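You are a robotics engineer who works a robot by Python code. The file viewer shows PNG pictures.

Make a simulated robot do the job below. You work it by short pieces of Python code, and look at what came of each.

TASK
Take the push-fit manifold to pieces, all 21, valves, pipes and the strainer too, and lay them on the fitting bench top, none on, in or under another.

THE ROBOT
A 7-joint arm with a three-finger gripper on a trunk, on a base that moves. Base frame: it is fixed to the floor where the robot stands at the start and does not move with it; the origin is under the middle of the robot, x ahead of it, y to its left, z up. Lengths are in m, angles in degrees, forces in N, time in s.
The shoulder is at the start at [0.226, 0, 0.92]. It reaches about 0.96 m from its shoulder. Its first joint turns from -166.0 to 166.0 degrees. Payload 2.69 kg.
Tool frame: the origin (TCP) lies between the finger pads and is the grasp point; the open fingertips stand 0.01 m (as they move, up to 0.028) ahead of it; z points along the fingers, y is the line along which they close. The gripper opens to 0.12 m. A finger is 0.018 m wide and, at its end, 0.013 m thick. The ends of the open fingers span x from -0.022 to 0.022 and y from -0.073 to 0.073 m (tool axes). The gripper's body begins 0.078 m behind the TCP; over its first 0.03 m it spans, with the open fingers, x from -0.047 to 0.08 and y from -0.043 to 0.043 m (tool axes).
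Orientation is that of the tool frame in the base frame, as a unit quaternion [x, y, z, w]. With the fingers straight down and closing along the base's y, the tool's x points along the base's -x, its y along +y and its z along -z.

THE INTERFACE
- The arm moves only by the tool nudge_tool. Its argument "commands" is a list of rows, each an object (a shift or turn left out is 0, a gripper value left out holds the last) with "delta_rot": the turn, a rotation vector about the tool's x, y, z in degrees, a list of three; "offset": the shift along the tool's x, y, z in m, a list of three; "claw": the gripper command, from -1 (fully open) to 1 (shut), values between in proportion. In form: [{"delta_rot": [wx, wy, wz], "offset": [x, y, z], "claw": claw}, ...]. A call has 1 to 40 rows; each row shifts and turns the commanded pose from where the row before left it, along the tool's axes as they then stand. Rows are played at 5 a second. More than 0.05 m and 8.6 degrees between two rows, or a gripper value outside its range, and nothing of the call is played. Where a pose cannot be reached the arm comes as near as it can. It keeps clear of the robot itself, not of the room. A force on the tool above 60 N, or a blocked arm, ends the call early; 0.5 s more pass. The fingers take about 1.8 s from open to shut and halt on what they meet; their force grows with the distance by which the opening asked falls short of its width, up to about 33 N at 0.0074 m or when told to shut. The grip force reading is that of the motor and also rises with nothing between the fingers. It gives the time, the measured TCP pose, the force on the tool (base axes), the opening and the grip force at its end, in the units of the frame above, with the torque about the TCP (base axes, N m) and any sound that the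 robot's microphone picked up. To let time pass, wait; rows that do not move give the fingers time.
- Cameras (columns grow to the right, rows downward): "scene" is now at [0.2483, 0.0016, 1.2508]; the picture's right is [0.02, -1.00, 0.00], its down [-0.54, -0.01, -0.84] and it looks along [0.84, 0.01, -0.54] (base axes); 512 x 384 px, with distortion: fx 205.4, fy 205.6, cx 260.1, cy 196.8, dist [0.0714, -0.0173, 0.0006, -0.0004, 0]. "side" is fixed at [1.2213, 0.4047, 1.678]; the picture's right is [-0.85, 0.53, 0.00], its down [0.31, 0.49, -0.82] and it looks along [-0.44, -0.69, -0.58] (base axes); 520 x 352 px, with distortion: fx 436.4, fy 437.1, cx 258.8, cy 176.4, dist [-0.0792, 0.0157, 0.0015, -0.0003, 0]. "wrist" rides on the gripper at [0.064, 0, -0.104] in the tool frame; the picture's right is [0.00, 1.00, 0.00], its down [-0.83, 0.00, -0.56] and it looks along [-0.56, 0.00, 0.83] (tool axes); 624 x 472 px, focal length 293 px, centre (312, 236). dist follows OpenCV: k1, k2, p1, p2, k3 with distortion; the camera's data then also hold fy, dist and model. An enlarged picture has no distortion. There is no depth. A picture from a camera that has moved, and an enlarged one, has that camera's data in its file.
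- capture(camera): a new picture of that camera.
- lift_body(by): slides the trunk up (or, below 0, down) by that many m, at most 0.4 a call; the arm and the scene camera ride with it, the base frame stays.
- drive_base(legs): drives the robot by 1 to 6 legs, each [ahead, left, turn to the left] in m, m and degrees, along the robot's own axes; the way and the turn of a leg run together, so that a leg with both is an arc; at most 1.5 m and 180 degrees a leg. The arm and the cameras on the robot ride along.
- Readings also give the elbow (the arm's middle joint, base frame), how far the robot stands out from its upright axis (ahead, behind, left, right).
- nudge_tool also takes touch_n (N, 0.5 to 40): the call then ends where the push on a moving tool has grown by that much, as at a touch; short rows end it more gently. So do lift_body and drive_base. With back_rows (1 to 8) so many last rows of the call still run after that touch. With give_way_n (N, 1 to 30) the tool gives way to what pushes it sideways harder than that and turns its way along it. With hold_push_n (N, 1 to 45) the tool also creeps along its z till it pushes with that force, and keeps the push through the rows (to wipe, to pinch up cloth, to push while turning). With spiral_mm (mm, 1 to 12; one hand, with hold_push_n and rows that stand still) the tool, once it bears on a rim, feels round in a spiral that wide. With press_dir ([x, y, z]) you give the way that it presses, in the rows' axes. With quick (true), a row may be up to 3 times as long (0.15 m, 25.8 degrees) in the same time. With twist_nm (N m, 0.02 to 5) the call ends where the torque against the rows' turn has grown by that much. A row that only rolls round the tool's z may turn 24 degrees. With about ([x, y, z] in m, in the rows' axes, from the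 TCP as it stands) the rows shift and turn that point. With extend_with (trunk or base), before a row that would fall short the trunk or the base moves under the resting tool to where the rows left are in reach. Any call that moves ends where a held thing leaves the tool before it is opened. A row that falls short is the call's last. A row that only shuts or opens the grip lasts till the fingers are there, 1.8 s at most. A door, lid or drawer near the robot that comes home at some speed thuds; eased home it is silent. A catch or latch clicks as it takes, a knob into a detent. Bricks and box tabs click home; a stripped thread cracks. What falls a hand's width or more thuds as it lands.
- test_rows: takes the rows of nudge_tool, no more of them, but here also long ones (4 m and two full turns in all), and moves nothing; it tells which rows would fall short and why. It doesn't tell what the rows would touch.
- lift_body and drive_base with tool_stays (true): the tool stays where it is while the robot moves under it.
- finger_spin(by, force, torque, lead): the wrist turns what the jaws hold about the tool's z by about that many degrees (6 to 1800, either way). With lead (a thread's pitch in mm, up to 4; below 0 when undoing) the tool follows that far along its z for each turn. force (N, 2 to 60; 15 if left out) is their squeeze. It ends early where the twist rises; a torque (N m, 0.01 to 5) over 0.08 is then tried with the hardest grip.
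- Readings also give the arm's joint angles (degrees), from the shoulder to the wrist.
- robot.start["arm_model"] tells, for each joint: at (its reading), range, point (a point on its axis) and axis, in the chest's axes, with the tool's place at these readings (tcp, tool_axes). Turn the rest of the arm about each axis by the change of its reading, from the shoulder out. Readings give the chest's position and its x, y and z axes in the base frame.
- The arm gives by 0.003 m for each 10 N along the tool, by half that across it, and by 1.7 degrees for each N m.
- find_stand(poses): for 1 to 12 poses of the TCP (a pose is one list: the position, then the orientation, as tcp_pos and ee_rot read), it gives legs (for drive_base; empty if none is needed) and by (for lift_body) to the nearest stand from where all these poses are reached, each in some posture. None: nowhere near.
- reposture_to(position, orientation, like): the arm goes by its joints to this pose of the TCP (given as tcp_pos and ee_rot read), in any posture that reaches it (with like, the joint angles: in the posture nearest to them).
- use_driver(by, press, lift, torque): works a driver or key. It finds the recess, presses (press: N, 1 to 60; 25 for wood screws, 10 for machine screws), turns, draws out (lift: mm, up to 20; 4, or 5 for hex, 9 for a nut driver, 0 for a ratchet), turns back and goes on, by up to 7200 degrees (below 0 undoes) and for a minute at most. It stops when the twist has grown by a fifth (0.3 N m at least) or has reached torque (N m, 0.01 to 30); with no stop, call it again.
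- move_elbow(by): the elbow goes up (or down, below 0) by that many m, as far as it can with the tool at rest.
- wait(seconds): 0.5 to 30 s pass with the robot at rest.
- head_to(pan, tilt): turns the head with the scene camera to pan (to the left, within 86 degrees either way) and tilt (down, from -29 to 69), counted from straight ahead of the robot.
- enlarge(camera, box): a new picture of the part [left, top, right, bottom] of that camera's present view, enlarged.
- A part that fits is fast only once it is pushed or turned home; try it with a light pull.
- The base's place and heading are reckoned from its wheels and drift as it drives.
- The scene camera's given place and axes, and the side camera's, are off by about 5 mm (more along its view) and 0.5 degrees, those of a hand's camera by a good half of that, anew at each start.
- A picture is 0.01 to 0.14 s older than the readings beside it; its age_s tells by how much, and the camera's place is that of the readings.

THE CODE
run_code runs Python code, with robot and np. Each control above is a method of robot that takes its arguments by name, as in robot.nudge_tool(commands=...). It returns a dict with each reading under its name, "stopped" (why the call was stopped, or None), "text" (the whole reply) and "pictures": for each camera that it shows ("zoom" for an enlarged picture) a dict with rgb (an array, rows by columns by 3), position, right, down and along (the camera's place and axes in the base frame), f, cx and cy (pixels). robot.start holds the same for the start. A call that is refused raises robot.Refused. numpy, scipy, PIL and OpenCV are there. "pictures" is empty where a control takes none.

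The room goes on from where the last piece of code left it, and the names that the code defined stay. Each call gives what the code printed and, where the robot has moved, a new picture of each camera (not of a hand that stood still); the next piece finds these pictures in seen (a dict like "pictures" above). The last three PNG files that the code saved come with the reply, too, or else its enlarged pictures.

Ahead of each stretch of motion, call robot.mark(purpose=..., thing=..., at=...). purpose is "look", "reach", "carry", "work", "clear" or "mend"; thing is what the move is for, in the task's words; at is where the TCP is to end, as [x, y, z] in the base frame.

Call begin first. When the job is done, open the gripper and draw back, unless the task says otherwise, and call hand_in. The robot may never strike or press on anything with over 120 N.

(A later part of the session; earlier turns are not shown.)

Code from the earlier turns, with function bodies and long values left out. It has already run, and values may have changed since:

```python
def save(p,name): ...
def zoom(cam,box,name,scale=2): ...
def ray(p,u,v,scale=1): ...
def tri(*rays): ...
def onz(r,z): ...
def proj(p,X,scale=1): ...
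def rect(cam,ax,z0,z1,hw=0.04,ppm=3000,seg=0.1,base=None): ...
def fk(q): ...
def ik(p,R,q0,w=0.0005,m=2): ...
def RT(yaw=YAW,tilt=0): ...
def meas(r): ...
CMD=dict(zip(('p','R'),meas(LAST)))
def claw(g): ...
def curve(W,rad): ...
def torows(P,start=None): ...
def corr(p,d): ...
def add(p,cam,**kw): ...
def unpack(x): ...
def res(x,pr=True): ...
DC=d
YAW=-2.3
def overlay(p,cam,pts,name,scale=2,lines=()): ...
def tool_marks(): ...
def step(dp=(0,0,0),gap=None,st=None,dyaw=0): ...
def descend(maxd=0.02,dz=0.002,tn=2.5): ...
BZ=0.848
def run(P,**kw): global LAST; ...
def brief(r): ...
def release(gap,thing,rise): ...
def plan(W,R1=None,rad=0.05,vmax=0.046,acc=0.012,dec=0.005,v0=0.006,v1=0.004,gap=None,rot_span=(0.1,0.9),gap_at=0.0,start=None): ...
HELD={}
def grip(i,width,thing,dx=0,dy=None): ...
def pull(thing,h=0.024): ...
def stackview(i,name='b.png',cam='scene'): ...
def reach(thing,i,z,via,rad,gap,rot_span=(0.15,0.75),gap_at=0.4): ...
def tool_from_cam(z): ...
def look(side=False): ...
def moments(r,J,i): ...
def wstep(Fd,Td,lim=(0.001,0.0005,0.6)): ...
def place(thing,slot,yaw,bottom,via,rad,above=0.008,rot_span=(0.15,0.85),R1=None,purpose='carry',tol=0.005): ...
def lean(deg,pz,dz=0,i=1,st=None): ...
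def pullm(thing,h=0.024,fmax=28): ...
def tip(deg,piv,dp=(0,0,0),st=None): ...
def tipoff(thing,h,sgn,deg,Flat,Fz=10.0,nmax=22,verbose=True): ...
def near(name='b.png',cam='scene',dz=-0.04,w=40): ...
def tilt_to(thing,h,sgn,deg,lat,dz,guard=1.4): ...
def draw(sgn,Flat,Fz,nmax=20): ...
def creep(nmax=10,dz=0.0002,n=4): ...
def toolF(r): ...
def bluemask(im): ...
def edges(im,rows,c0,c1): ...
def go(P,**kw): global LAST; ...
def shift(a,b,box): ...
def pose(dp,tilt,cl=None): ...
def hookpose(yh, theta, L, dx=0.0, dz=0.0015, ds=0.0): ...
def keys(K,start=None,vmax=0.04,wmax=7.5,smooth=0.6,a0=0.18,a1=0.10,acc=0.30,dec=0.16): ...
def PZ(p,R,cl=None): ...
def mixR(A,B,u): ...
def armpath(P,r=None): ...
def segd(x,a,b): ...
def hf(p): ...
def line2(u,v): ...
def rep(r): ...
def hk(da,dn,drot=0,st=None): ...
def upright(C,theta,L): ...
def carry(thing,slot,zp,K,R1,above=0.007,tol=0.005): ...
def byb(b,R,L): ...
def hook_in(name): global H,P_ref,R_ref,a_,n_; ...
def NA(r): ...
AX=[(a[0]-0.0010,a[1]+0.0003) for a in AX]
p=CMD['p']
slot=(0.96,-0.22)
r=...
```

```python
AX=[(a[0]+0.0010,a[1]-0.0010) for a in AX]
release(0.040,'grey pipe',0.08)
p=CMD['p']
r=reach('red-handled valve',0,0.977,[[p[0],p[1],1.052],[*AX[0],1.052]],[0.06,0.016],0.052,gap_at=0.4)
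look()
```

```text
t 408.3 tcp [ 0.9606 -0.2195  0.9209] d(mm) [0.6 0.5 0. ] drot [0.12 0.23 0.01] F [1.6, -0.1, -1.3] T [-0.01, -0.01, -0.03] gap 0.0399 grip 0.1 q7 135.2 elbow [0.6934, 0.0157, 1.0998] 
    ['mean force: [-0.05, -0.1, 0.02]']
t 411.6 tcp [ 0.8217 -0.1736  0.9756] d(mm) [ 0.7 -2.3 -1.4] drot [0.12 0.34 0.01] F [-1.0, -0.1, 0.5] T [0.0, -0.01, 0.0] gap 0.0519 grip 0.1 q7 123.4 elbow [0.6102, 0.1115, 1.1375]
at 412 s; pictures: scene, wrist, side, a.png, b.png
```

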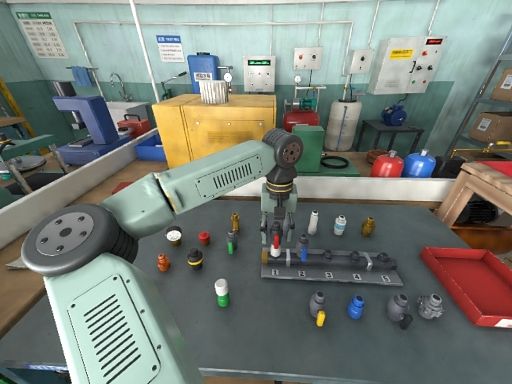

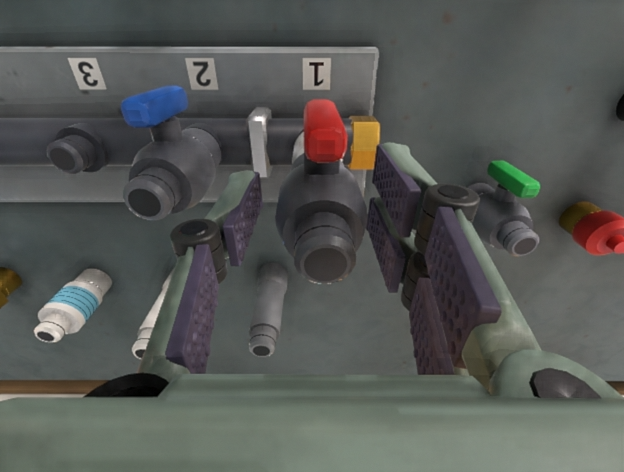

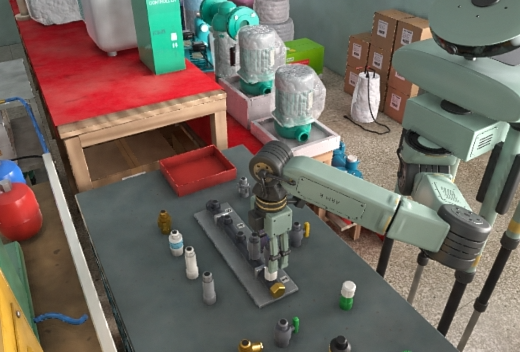

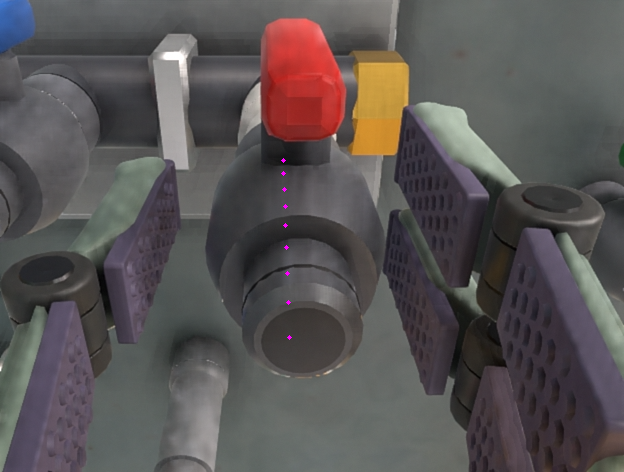

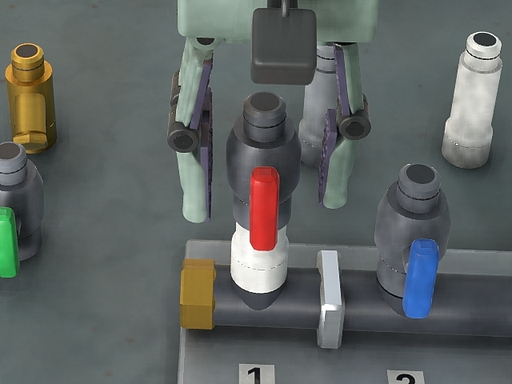

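```python
r=grip(0,0.034,'red-handled valve',dy=0.002)
assert r['grip_force']>20
r=tilt_to('red-handled valve',0.042,+1,21.5,0.003,0.002)
if not r['stopped'] and 'heard' not in r['text']: r=draw(+1,14,8.9,nmax=18)
near('b.png',dz=-0.035,w=40); pass
```

```text
t 412.4 tcp [ 0.8222 -0.1714  0.9757] d(mm) [ 1.2 -2.1 -1.3] drot [0.   0.23 0.01] F [0.5, -2.4, 0.8] T [-0.08, 0.0, 0.0] gap 0.0347 grip 27.2 q7 123.7 elbow [0.6079, 0.1106, 1.1386] 
    ['mean force: [0.13, -1.31, 0.44]']
t 414.9 tcp [ 0.8209 -0.1584  0.9776] d(mm) [-0.1 -8.3 -2.7] drot [ 0.75 -0.09 -0.25] F [1.2, -17.3, -4.1] T [0.35, -0.06, -0.01] gap 0.0347 grip 32.8 q7 131.1 elbow [0.5721, 0.1597, 1.0722] 
[ 0.8209 -0.1581  0.9779] [2.3, -15.5, -5.6] 0.15 ax 10.8 []
[ 0.8215 -0.1592  0.9786] [1.5, -13.4, -4.2] 0.09 ax 8.8 []
[ 0.8216 -0.1591  0.979 ] [-1.3, -10.2, -4.5] 0.13 ax 7.9 []
[ 0.8214 -0.1584  0.979 ] [-1.9, -11.8, -7.3] -0.05 ax 11.1 []
[ 0.8213 -0.1583  0.9794] [1.2, -12.9, -6.5] -0.1 ax 10.8 []
[ 0.8192 -0.1568  0.9801] [0.0, -12.8, -10.1] -0.25 ax 14.1 []
[ 0.8205 -0.1566  0.98  ] [0.7, -14.2, -7.0] -0.34 ax 11.8 []
[ 0.8205 -0.1563  0.9804] [1.6, -13.5, -5.8] -0.35 ax 10.4 []
[ 0.8209 -0.1551  0.984 ] [1.2, -13.2, -2.3] -0.4 ax 7.1 ['heard: pop']
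at 419 s; pictures: scene, wrist, side, b.png
```

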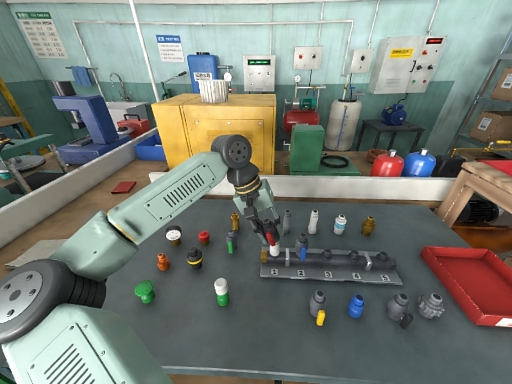

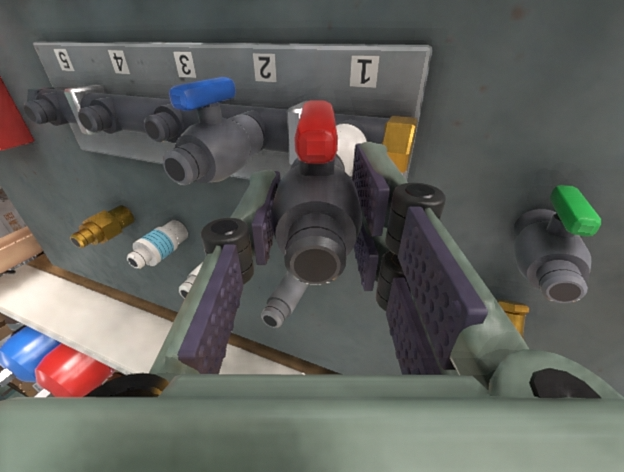

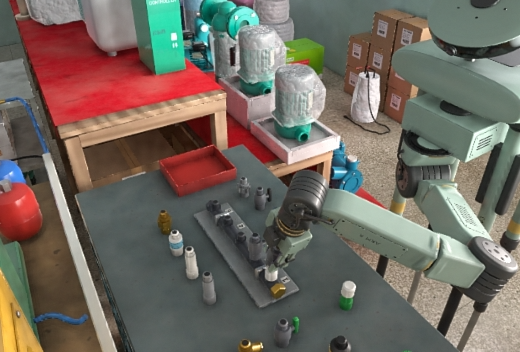

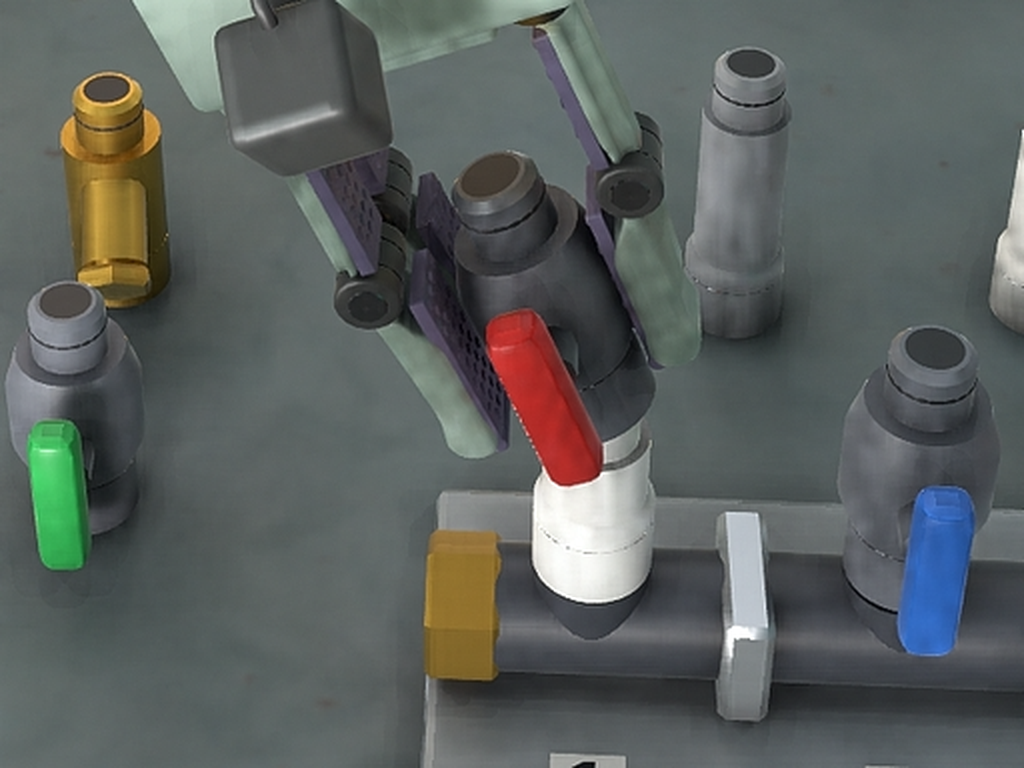

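```python
robot.mark(purpose='work',thing='lift the red-handled valve off the pipe',at=list(CMD['p']+[0,-0.006,0.013]))
r=run([step([0,-0.004,0.002]),step([0,-0.006,0.007]),step([0,-0.006,0.013])])
assert abs(r['contact_force'][1])<5 and r['contact_force'][2]>-4
p=CMD['p']; slot=(0.785,-0.040)
r=place('red-handled valve',slot,YAW,0.934,[p+[0,0.002,0.014],[*slot,1.0]],[0.008,0.05],rot_span=(0.1,0.75))
near('a.png',dz=-0.01,w=45); pass
```

```text
t 419.7 tcp [ 0.8199 -0.1564  0.9979] d(mm) [-1.5 -0.9 -0.8] drot [0.18 0.   0.2 ] F [0.2, -0.7, -0.6] T [0.05, -0.01, 0.01] gap 0.0347 grip 32.2 q7 130.5 elbow [0.5734, 0.1574, 1.0823] 
t 422.1 tcp [ 0.7836 -0.0424  0.8981] d(mm) [-1.4 -2.4  0.4] drot [ 0.11 -0.    0.12] F [0.0, -0.5, -0.5] T [0.01, -0.02, -0.02] gap 0.0347 grip 32.9 q7 136.5 elbow [0.5077, 0.1899, 1.0953] 
t 423.7 tcp [ 0.7848 -0.0419  0.8895] d(mm) [-0.2 -1.9  0. ] drot [ 0.11 -0.    0.12] F [0.0, -0.7, -0.2] T [-0.01, 0.0, -0.01] gap 0.0347 grip 33.0 q7 136.4 elbow [0.5085, 0.1911, 1.0935] STOP stopped in row 5: the force on the tool changed by as much as was aske
touch height error mm -0.2
at 424 s; pictures: scene, wrist, side, a.png
```

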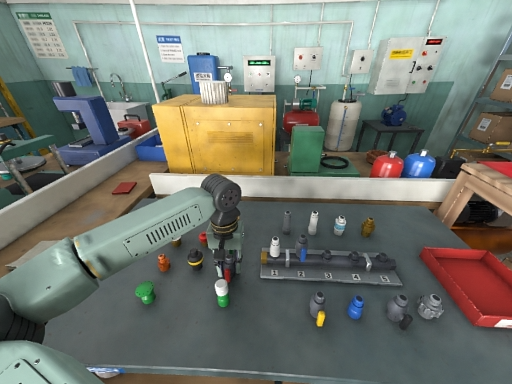

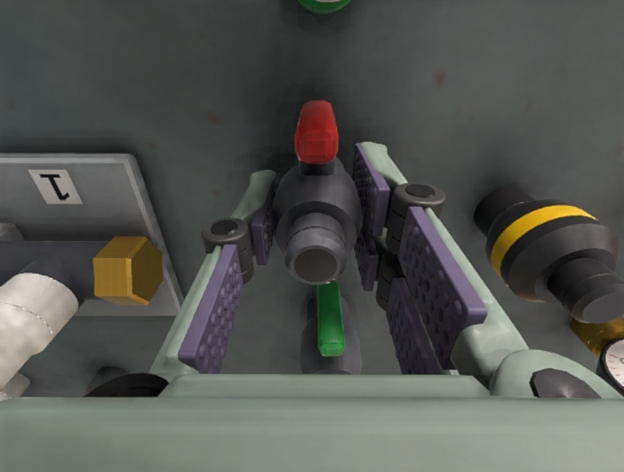

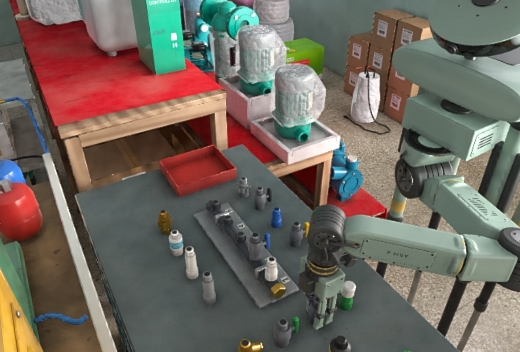

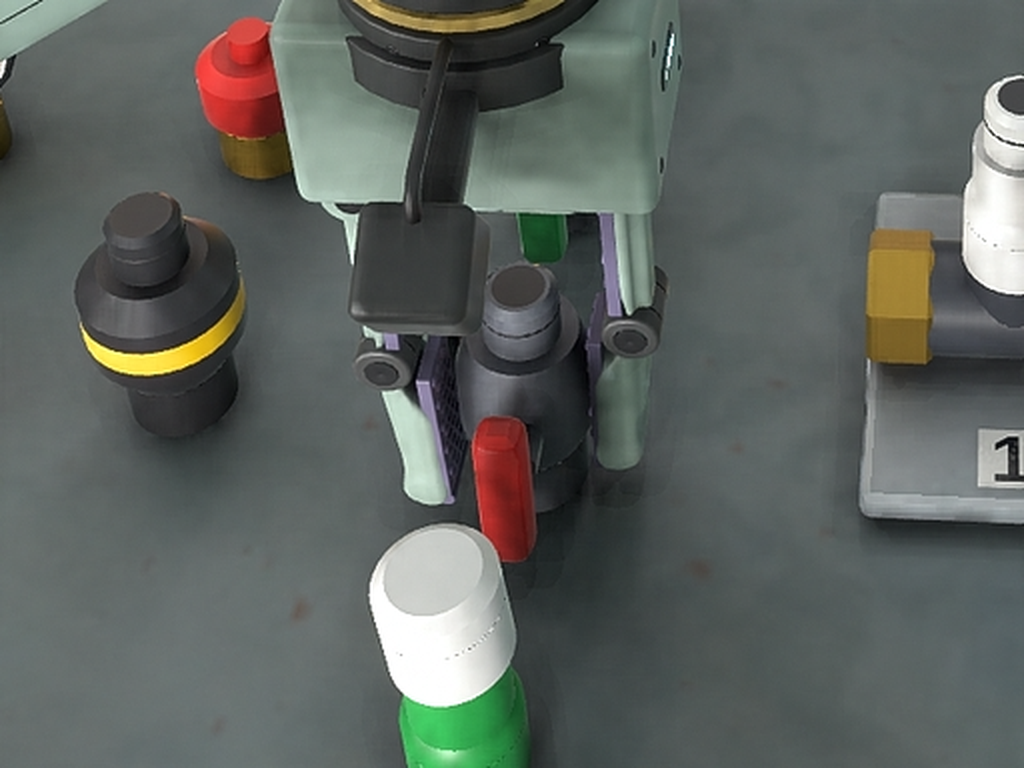

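```python
AX=[(a[0],a[1]+0.0025) for a in AX]
release(0.050,'red-handled valve',0.08)
p=CMD['p']
r=reach('short white pipe',0,0.947,[[p[0],p[1],0.996],[*AX[0],0.996]],[0.04,0.014],0.041,gap_at=0.45)
look()
```

```text
t 424.7 tcp [ 0.7848 -0.0419  0.8894] d(mm) [-0.2 -1.9 -0.1] drot [ 0.11 -0.    0.12] F [0.2, 0.9, 1.3] T [0.0, 0.04, 0.04] gap 0.0502 grip 0.0 q7 136.4 elbow [0.5085, 0.1911, 1.0935] 
    ['mean force: [0.05, 0.02, 0.34]']
t 427.5 tcp [ 0.8227 -0.1683  0.9457] d(mm) [ 1.7  0.5 -1.3] drot [ 0.11 -0.    0.12] F [0.1, -0.4, 0.1] T [0.01, 0.0, 0.02] gap 0.0412 grip 0.2 q7 124.0 elbow [0.6046, 0.1159, 1.141]
at 428 s; pictures: scene, wrist, side, a.png, b.png
```

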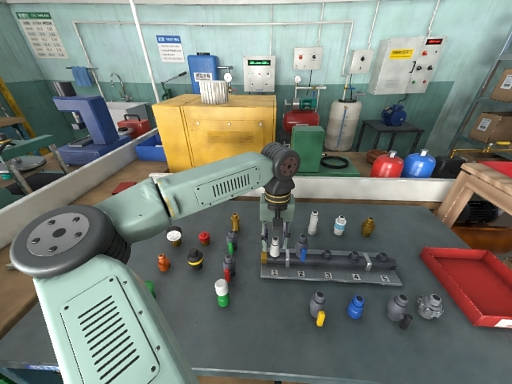

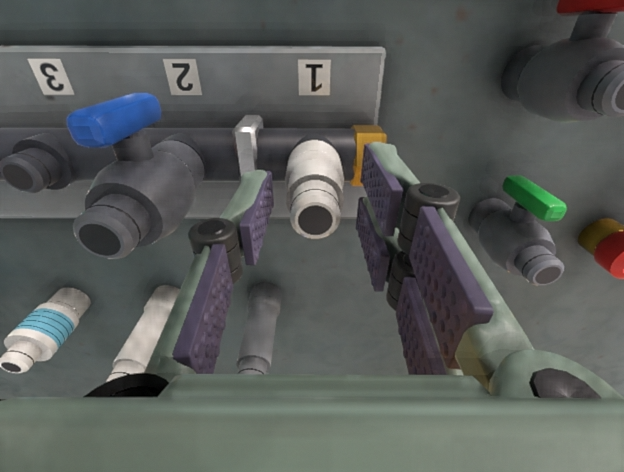

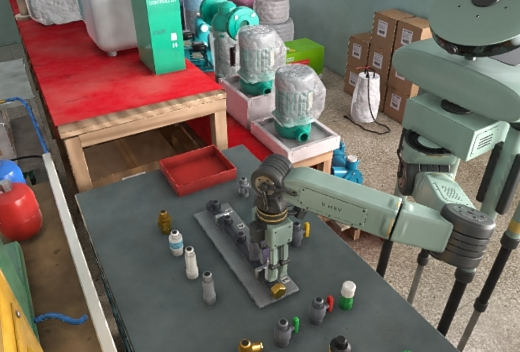

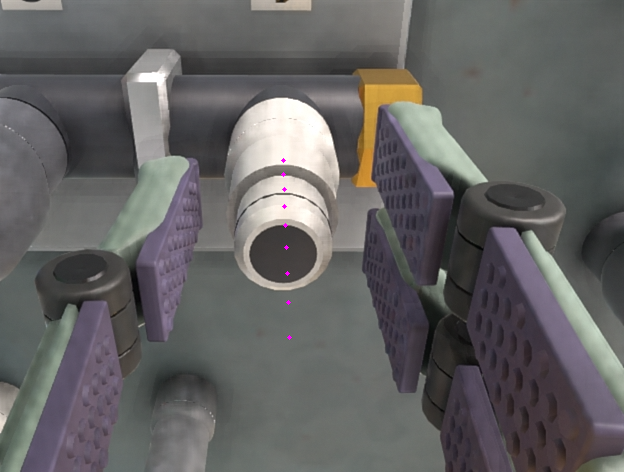

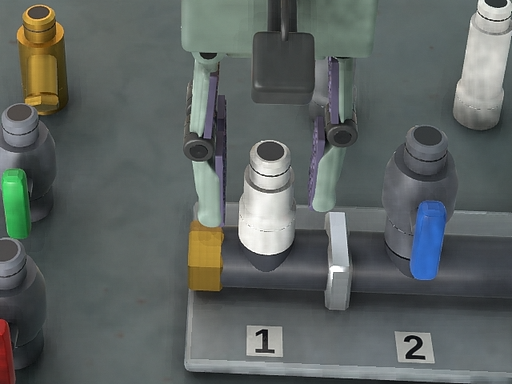

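```python
r=grip(0,0.025,'short white pipe',dy=-0.0006)
assert r['grip_force']>20
r=pull('short white pipe'); assert 'pop' in r['text']
p=CMD['p']; slot=(0.96,-0.13)
r=place('short white pipe',slot,YAW,0.891,[[p[0],p[1],p[2]+0.010],[*slot,p[2]+0.010]],[0.008,0.05])
```

```text
t 429.1 tcp [ 0.8215 -0.1697  0.9486] d(mm) [ 0.5 -0.3  1.6] drot [ 0.11 -0.    0.01] F [-0.1, -0.6, 0.7] T [-0.02, 0.02, -0.05] gap 0.0244 grip 30.3 q7 124.0 elbow [0.6046, 0.1159, 1.141] 
    ['mean force: [-0.08, -0.67, 0.18]']
t 431.1 tcp [ 0.8213 -0.1721  0.9712] d(mm) [ 0.3 -2.7  0.2] drot [0.   0.11 0.24] F [0.4, 0.1, -0.6] T [-0.03, 0.0, -0.04] gap 0.0244 grip 30.3 q7 124.3 elbow [0.6016, 0.1127, 1.1532] 
    ['heard: pop']
t 433.2 tcp [ 0.9617 -0.1308  0.9131] d(mm) [ 1.7 -0.8 -0.5] drot [0.   0.11 0.24] F [0.5, 0.7, -0.2] T [0.02, 0.0, 0.03] gap 0.0244 grip 30.1 q7 143.4 elbow [0.659, 0.0653, 1.1105] 
t 435.0 tcp [ 0.9607 -0.1299  0.9036] d(mm) [0.7 0.1 0. ] drot [0.   0.11 0.24] F [-0.3, 0.7, 1.0] T [0.01, 0.01, 0.01] gap 0.0244 grip 30.0 q7 143.1 elbow [0.6617, 0.0658, 1.1046] STOP stopped in row 7: the force on the tool changed by as much as was aske
touch height error mm -2.0
at 435 s; pictures: scene, wrist, side
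```

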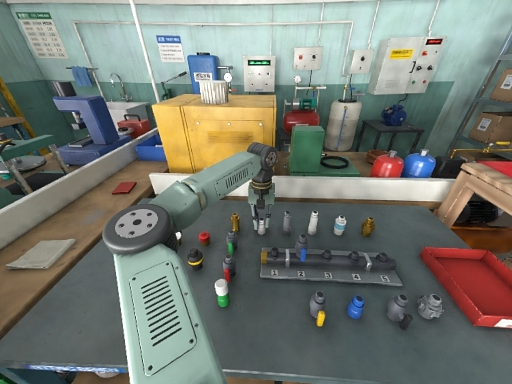

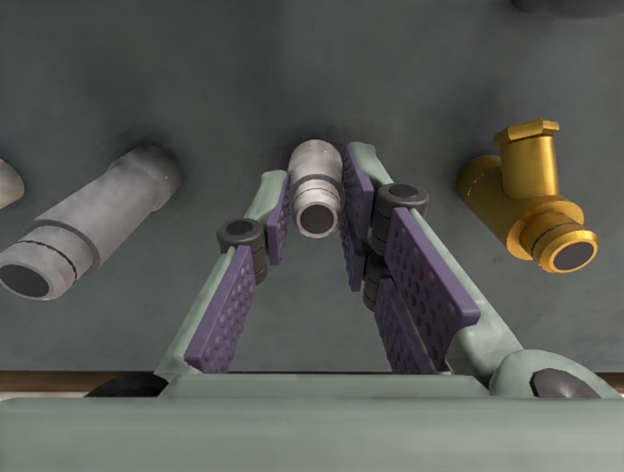

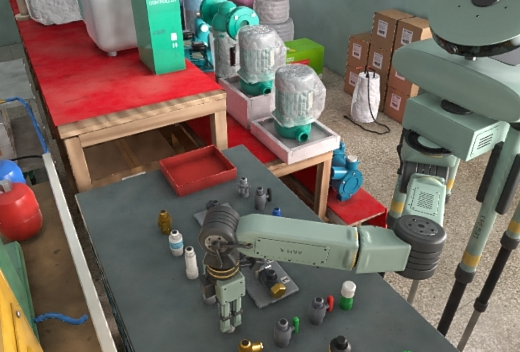

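```python
AX=[(a[0],a[1]-0.0005) for a in AX]
release(0.040,'short white pipe',0.08)
p=CMD['p']
r=reach('blue-handled valve',1,0.935,[[p[0],p[1],1.010],[*AX[1],1.010]],[0.04,0.016],0.052,gap_at=0.4)
look()
```

```text
t 435.8 tcp [ 0.9607 -0.1299  0.9036] d(mm) [0.7 0.1 0. ] drot [0.   0.11 0.24] F [0.3, 0.3, -1.0] T [-0.01, 0.02, -0.01] gap 0.0399 grip 0.0 q7 143.1 elbow [0.6617, 0.0658, 1.1046] 
    ['mean force: [-0.03, -0.08, -0.12]']
t 439.0 tcp [ 0.8188 -0.2444  0.9377] d(mm) [0.9 0.1 2.7] drot [-0.   -0.    0.24] F [0.6, -0.1, -1.2] T [-0.01, -0.03, 0.01] gap 0.0517 grip 0.1 q7 115.4 elbow [0.6438, 0.0718, 1.1455]
at 439 s; pictures: scene, wrist, side, a.png, b.png
```

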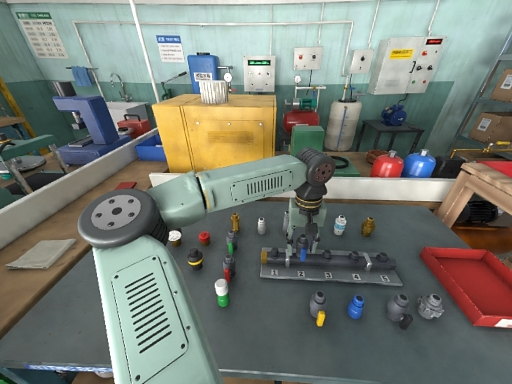

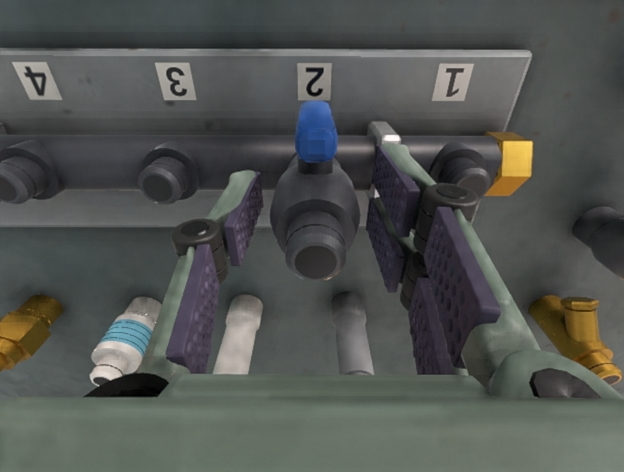

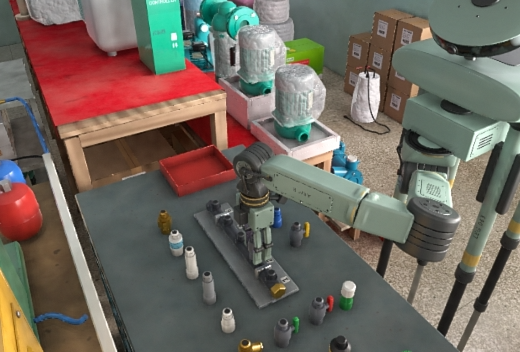

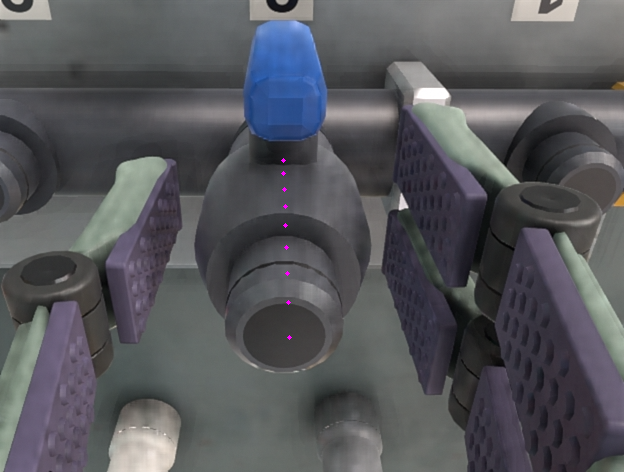

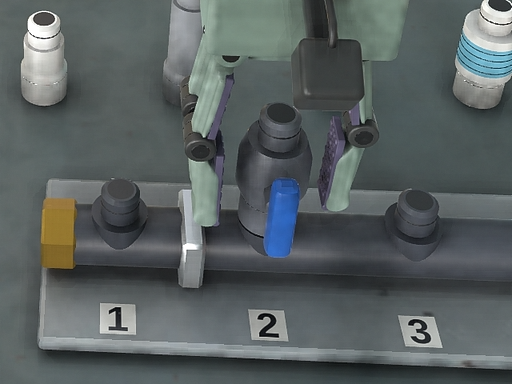

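```python
r=grip(1,0.034,'blue-handled valve',dy=-0.0006)
assert r['grip_force']>20
r=pull('blue-handled valve'); assert 'pop' in r['text']
p=CMD['p']; slot=(0.68,-0.172)
r=place('blue-handled valve',slot,YAW,0.894,[[p[0],p[1],p[2]+0.014],[0.76,-0.19,p[2]+0.014],[*slot,p[2]+0.010]],[0.008,0.03,0.04])
zoom('scene',[195,255,255,320],'a.png',scale=2)
zoom('side',[325,270,370,320],'b.png',scale=2); pass
```

```text
t 440.5 tcp [ 0.8187 -0.2449  0.9379] d(mm) [0.8 0.2 2.9] drot [-0.   -0.    0.24] F [1.1, -0.3, 2.9] T [-0.04, 0.06, -0.02] gap 0.0347 grip 33.1 q7 115.4 elbow [0.6438, 0.0718, 1.1455] 
    ['mean force: [-0.22, -0.04, 2.6]']
t 442.6 tcp [ 0.8199 -0.2455  0.9591] d(mm) [ 2.  -0.4  0.1] drot [-0.   -0.    0.24] F [0.0, 0.0, 0.3] T [-0.02, 0.01, 0.0] gap 0.0347 grip 33.1 q7 116.0 elbow [0.6441, 0.0685, 1.155] 
    ['heard: pop']
t 444.8 tcp [ 0.6778 -0.1739  0.9004] d(mm) [-2.2 -1.9  0.5] drot [-0.   -0.    0.24] F [0.4, -0.3, 0.1] T [-0.04, 0.01, -0.02] gap 0.0347 grip 33.2 q7 107.9 elbow [0.5472, 0.1621, 1.123] 
t 446.6 tcp [ 0.6797 -0.1719  0.8913] d(mm) [-0.3  0.1  0. ] drot [-0.   -0.    0.24] F [-0.1, -0.1, -0.3] T [-0.01, -0.01, 0.0] gap 0.0347 grip 32.9 q7 107.9 elbow [0.5503, 0.1636, 1.1178] STOP stopped in row 7: the force on the tool changed by as much as was aske
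touch height error mm -0.6
at 447 s; pictures: scene, wrist, side, a.png, b.png
```

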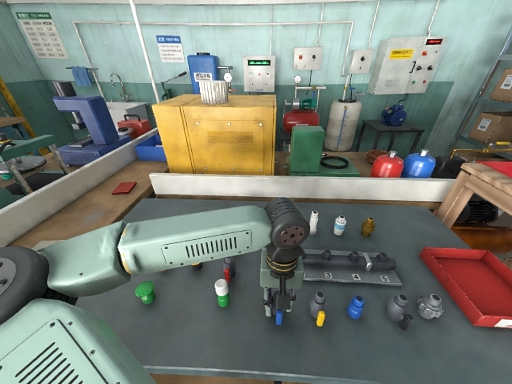

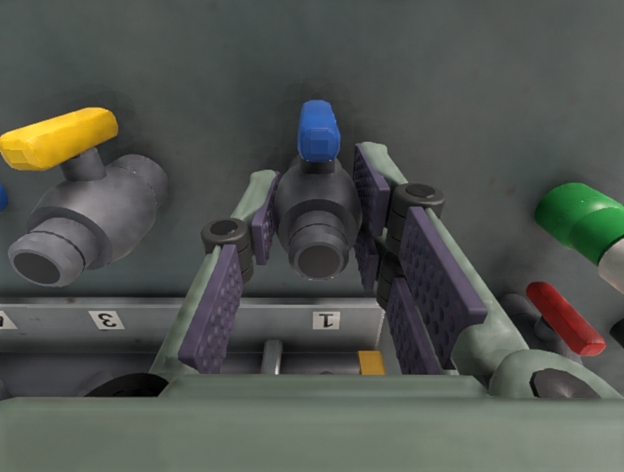

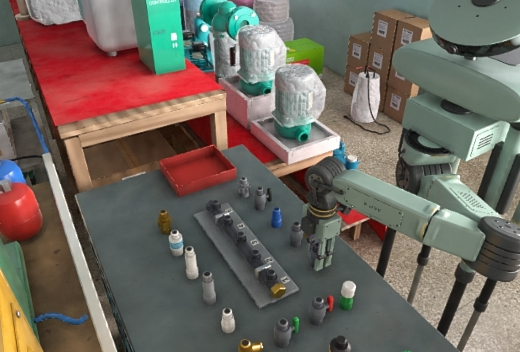

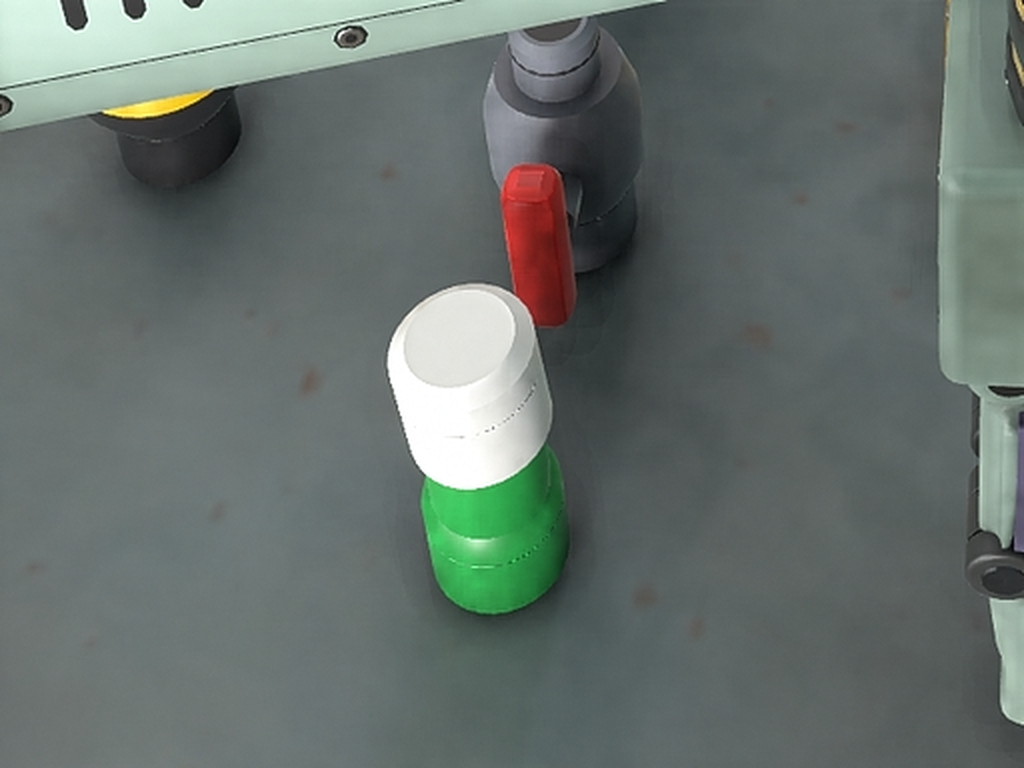

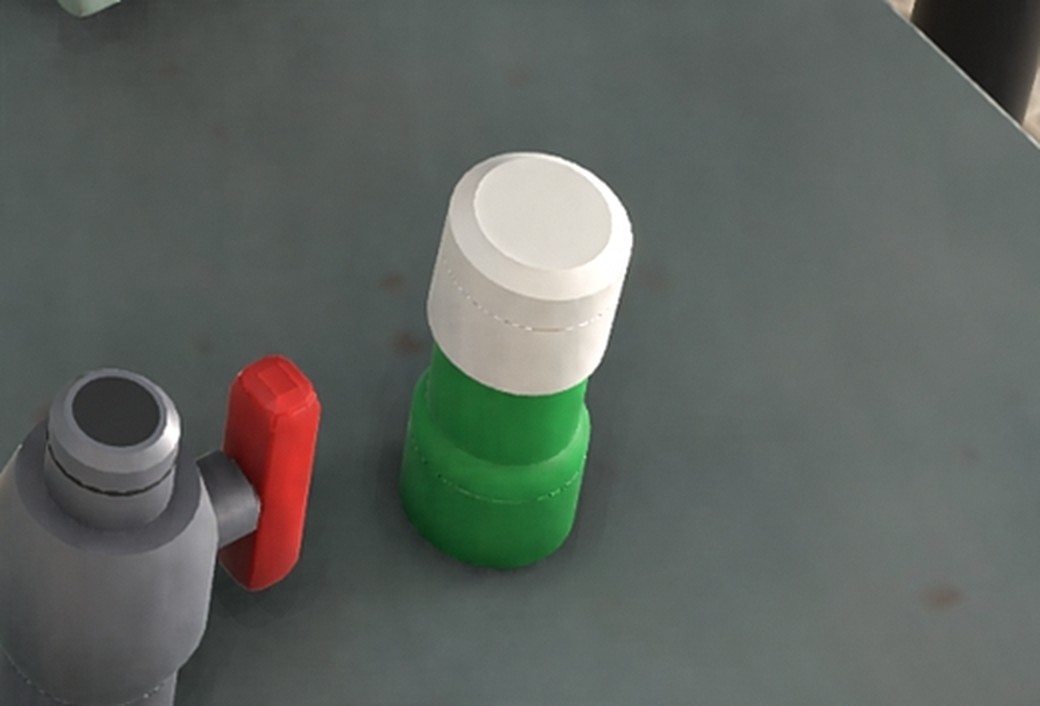

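```python
S=corr(robot.capture(camera='scene')['pictures']['scene'],DC['s'])
print(onz(ray(S,195+460/17.07*1.0-0.0,255+335/17.07),0.918))
release(0.050,'blue-handled valve',0.08)
p=CMD['p']; P1=np.array([0.700,-0.034])
robot.mark(purpose='reach',thing='white cap on the green pipe',at=[*P1,0.923])
P=plan([[p[0],p[1],0.970],[*P1,0.970],[*P1,0.923]],R1=RT(YAW),rad=[0.025,0.014],gap=0.046,gap_at=0.5,dec=0.004)
print(robot.test_rows(commands=torows(P))['text'])
r=run(P); look(side=True)
```

```text
[ 0.7242 -0.0319  0.918 ]
t 447.3 tcp [ 0.6796 -0.1719  0.8913] d(mm) [-0.4  0.1  0. ] drot [-0.   -0.    0.24] F [-0.5, 0.7, -0.3] T [-0.01, 0.03, -0.02] gap 0.0504 grip 0.2 q7 107.8 elbow [0.5503, 0.1636, 1.1178] 
    ['mean force: [0.13, 0.13, 0.32]']
every row is in reach
t 450.1 tcp [ 0.6988 -0.0348  0.9243] d(mm) [-1.2 -0.8  1.3] drot [0.12 0.46 0.12] F [-0.1, -0.6, 0.3] T [0.02, -0.01, 0.01] gap 0.0455 grip 0.1 q7 134.9 elbow [0.4324, 0.2091, 1.1173]
at 450 s; pictures: scene, wrist, side, a.png, b.png, c.png
```

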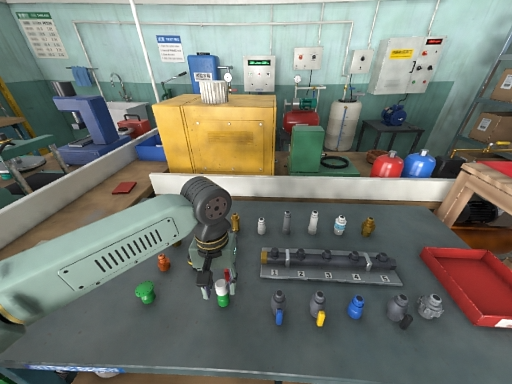

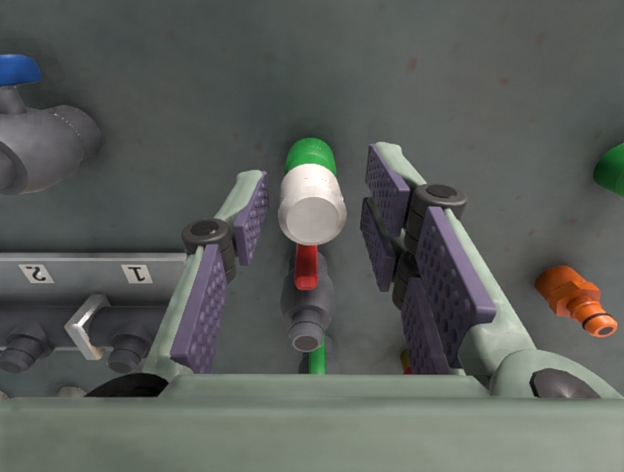

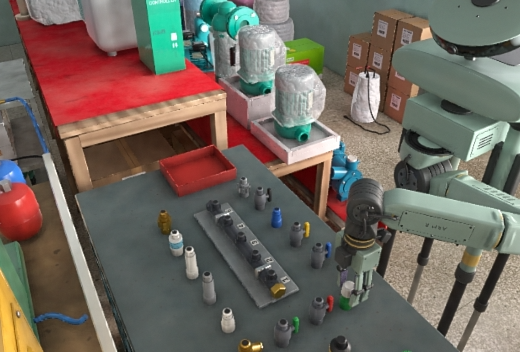

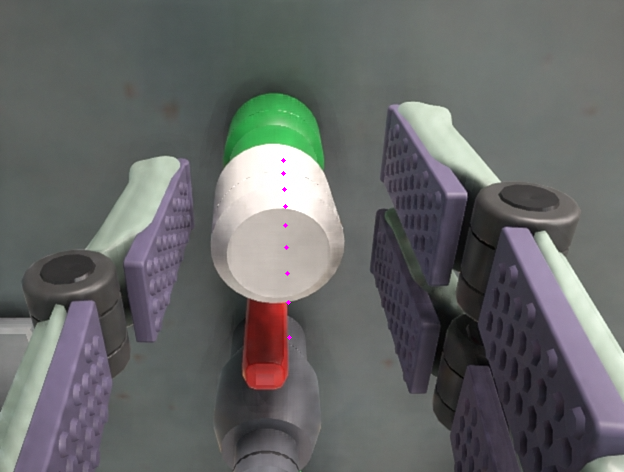

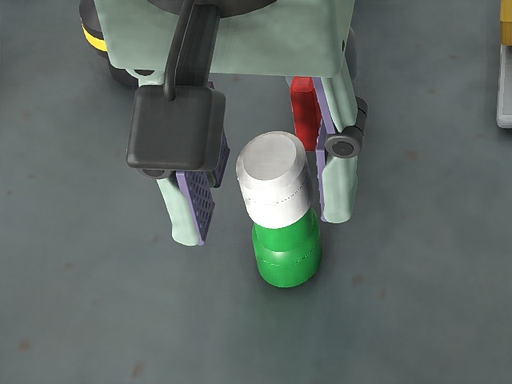

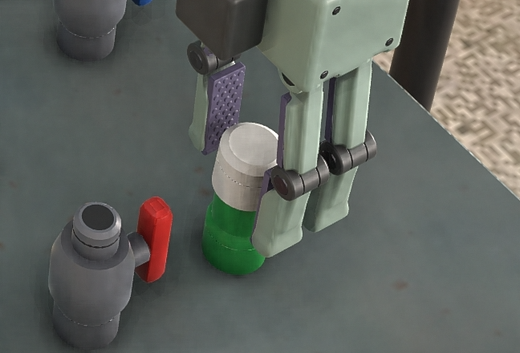

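```python
a=step([0.0022,-0.0017,-0.0005],gap=0.016); r=run([a,a,a,a]); HELD['z0']=meas(r)[0][2]
assert 0.025<r['finger_gap']<0.031 and r['grip_force']>20
L_=HELD['z0']-BZ; print('L',L_)
p=CMD['p']; AXB=np.array([0.8187,-0.2449])
robot.mark(purpose='carry',thing='cap with its green pipe, onto outlet 2',at=[*AXB,0.891+L_])
P=plan([[p[0],p[1],0.942+L_],[0.745,-0.15,0.942+L_],[*AXB,0.935+L_],[*AXB,0.916+L_]],R1=RT(YAW),rad=[0.04,0.03,0.012],dec=0.006,v1=0.004)
print(robot.test_rows(commands=torows(P))['text'])
for q in P: print(np.round(q['p']-[0,0,L_],3),end=' ')
r=run(P); look()
near('b.png',dz=-0.06,w=32); near('c.png',cam='side',dz=-0.06,w=30); pass
```

```text
t 451.0 tcp [ 0.7016 -0.0349  0.9248] d(mm) [-0.6  0.8  2.3] drot [0.12 0.46 0.12] F [-0.9, -0.2, 0.5] T [0.01, -0.01, 0.01] gap 0.0277 grip 30.4 q7 134.6 elbow [0.4396, 0.2048, 1.1197] 
    ['mean force: [-0.24, -0.18, 0.16]']
L 0.07679999999999998
every row is in reach
[ 0.702 -0.036  0.858] [ 0.702 -0.036  0.882] [ 0.703 -0.037  0.917] [ 0.715 -0.069  0.942] [ 0.731 -0.112  0.942] [ 0.748 -0.152  0.941] [ 0.77  -0.182  0.94 ] [ 0.789 -0.206  0.938] [ 0.804 -0.226  0.936] [ 0.815 -0.241  0.934] [ 0.819 -0.245  0.923] [ 0.819 -0.245  0.916] t 453.8 tcp [ 0.8192 -0.2473  0.9924] d(mm) [ 0.5 -2.4 -0.4] drot [0.   0.11 0.12] F [0.6, 0.6, -0.6] T [-0.02, 0.01, 0.01] gap 0.0282 grip 33.1 q7 117.1 elbow [0.6379, 0.0617, 1.1725]
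at 454 s; pictures: scene, wrist, side, a.png, b.png, c.png
```

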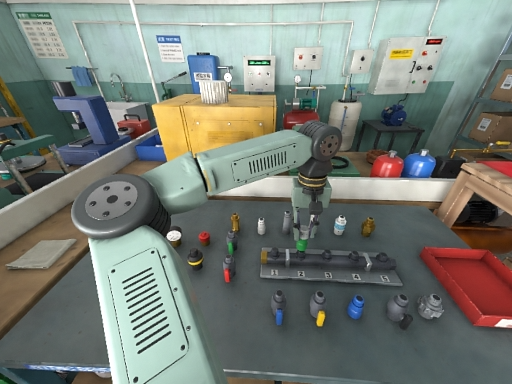

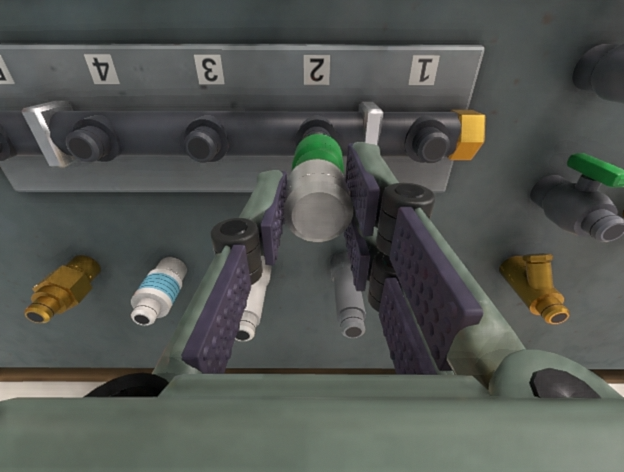

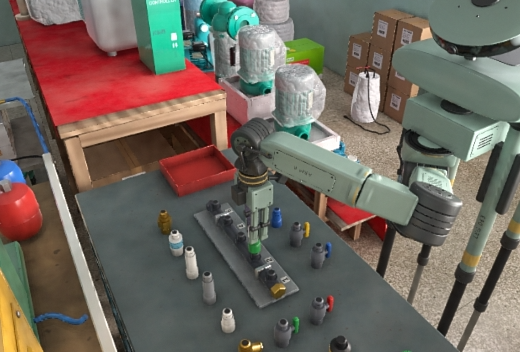

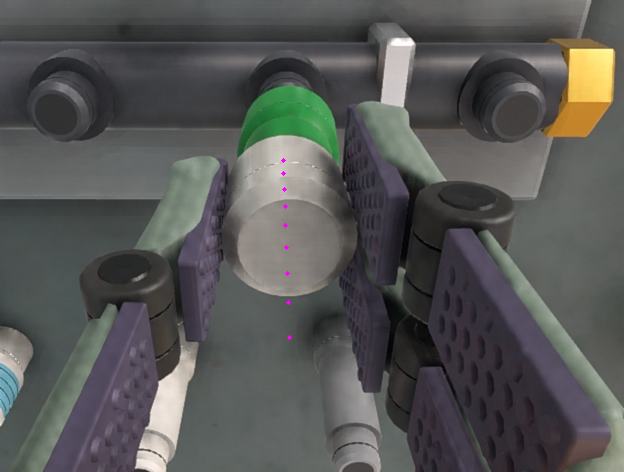

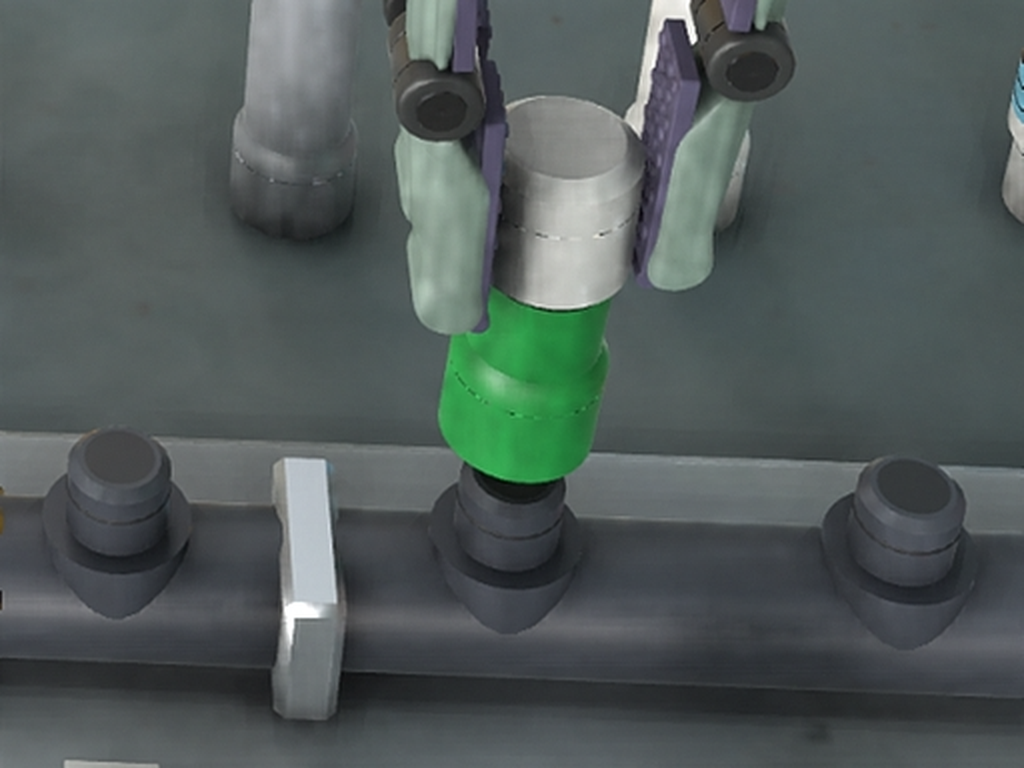

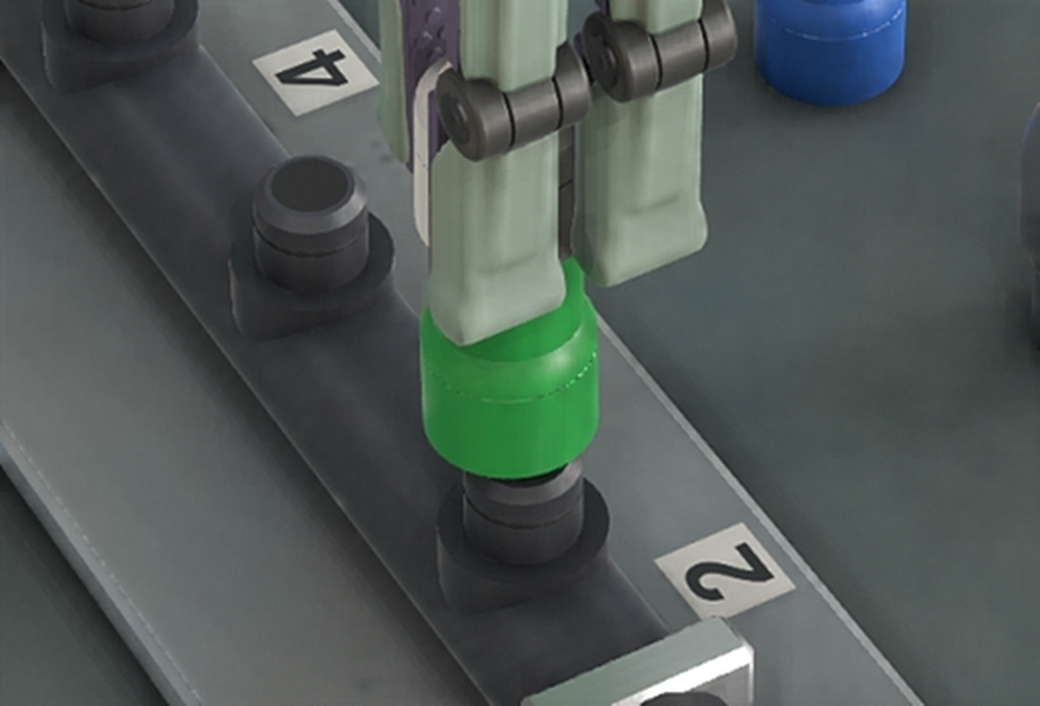

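```python
piv=CMD['p']+[0,0,-L_]
s1=tip(1.3,piv,[-0.001,0,-0.002]); s2=tip(2.4,piv,[-0.0016,0,-0.005])
robot.mark(purpose='work',thing='push the green pipe home on outlet 2',at=list(s2['p']+[0,0,-0.020]))
r=run([s1,s2]+[step([0,0,-d],st=s2) for d in (0.004,0.008,0.012,0.015,0.018,0.0205,0.023,0.025,0.027,0.029)],touch_n=13)
print('bottom z',meas(r)[0][2]-L_)
near('b.png',dz=-0.045,w=32); pass
```

```text
t 456.7 tcp [ 0.8161 -0.244   0.9663] d(mm) [-1.  -2.3  0. ] drot [ 0.22 -0.07  0.24] F [0.7, -2.6, -1.2] T [-0.02, 0.0, 0.01] gap 0.0282 grip 32.7 q7 116.7 elbow [0.6352, 0.0772, 1.1527] STOP stopped in row 12: the force on the tool changed by as much as was ask
    ['heard: snap']
bottom z 0.8895000000000001
at 457 s; pictures: scene, wrist, side, b.png
```

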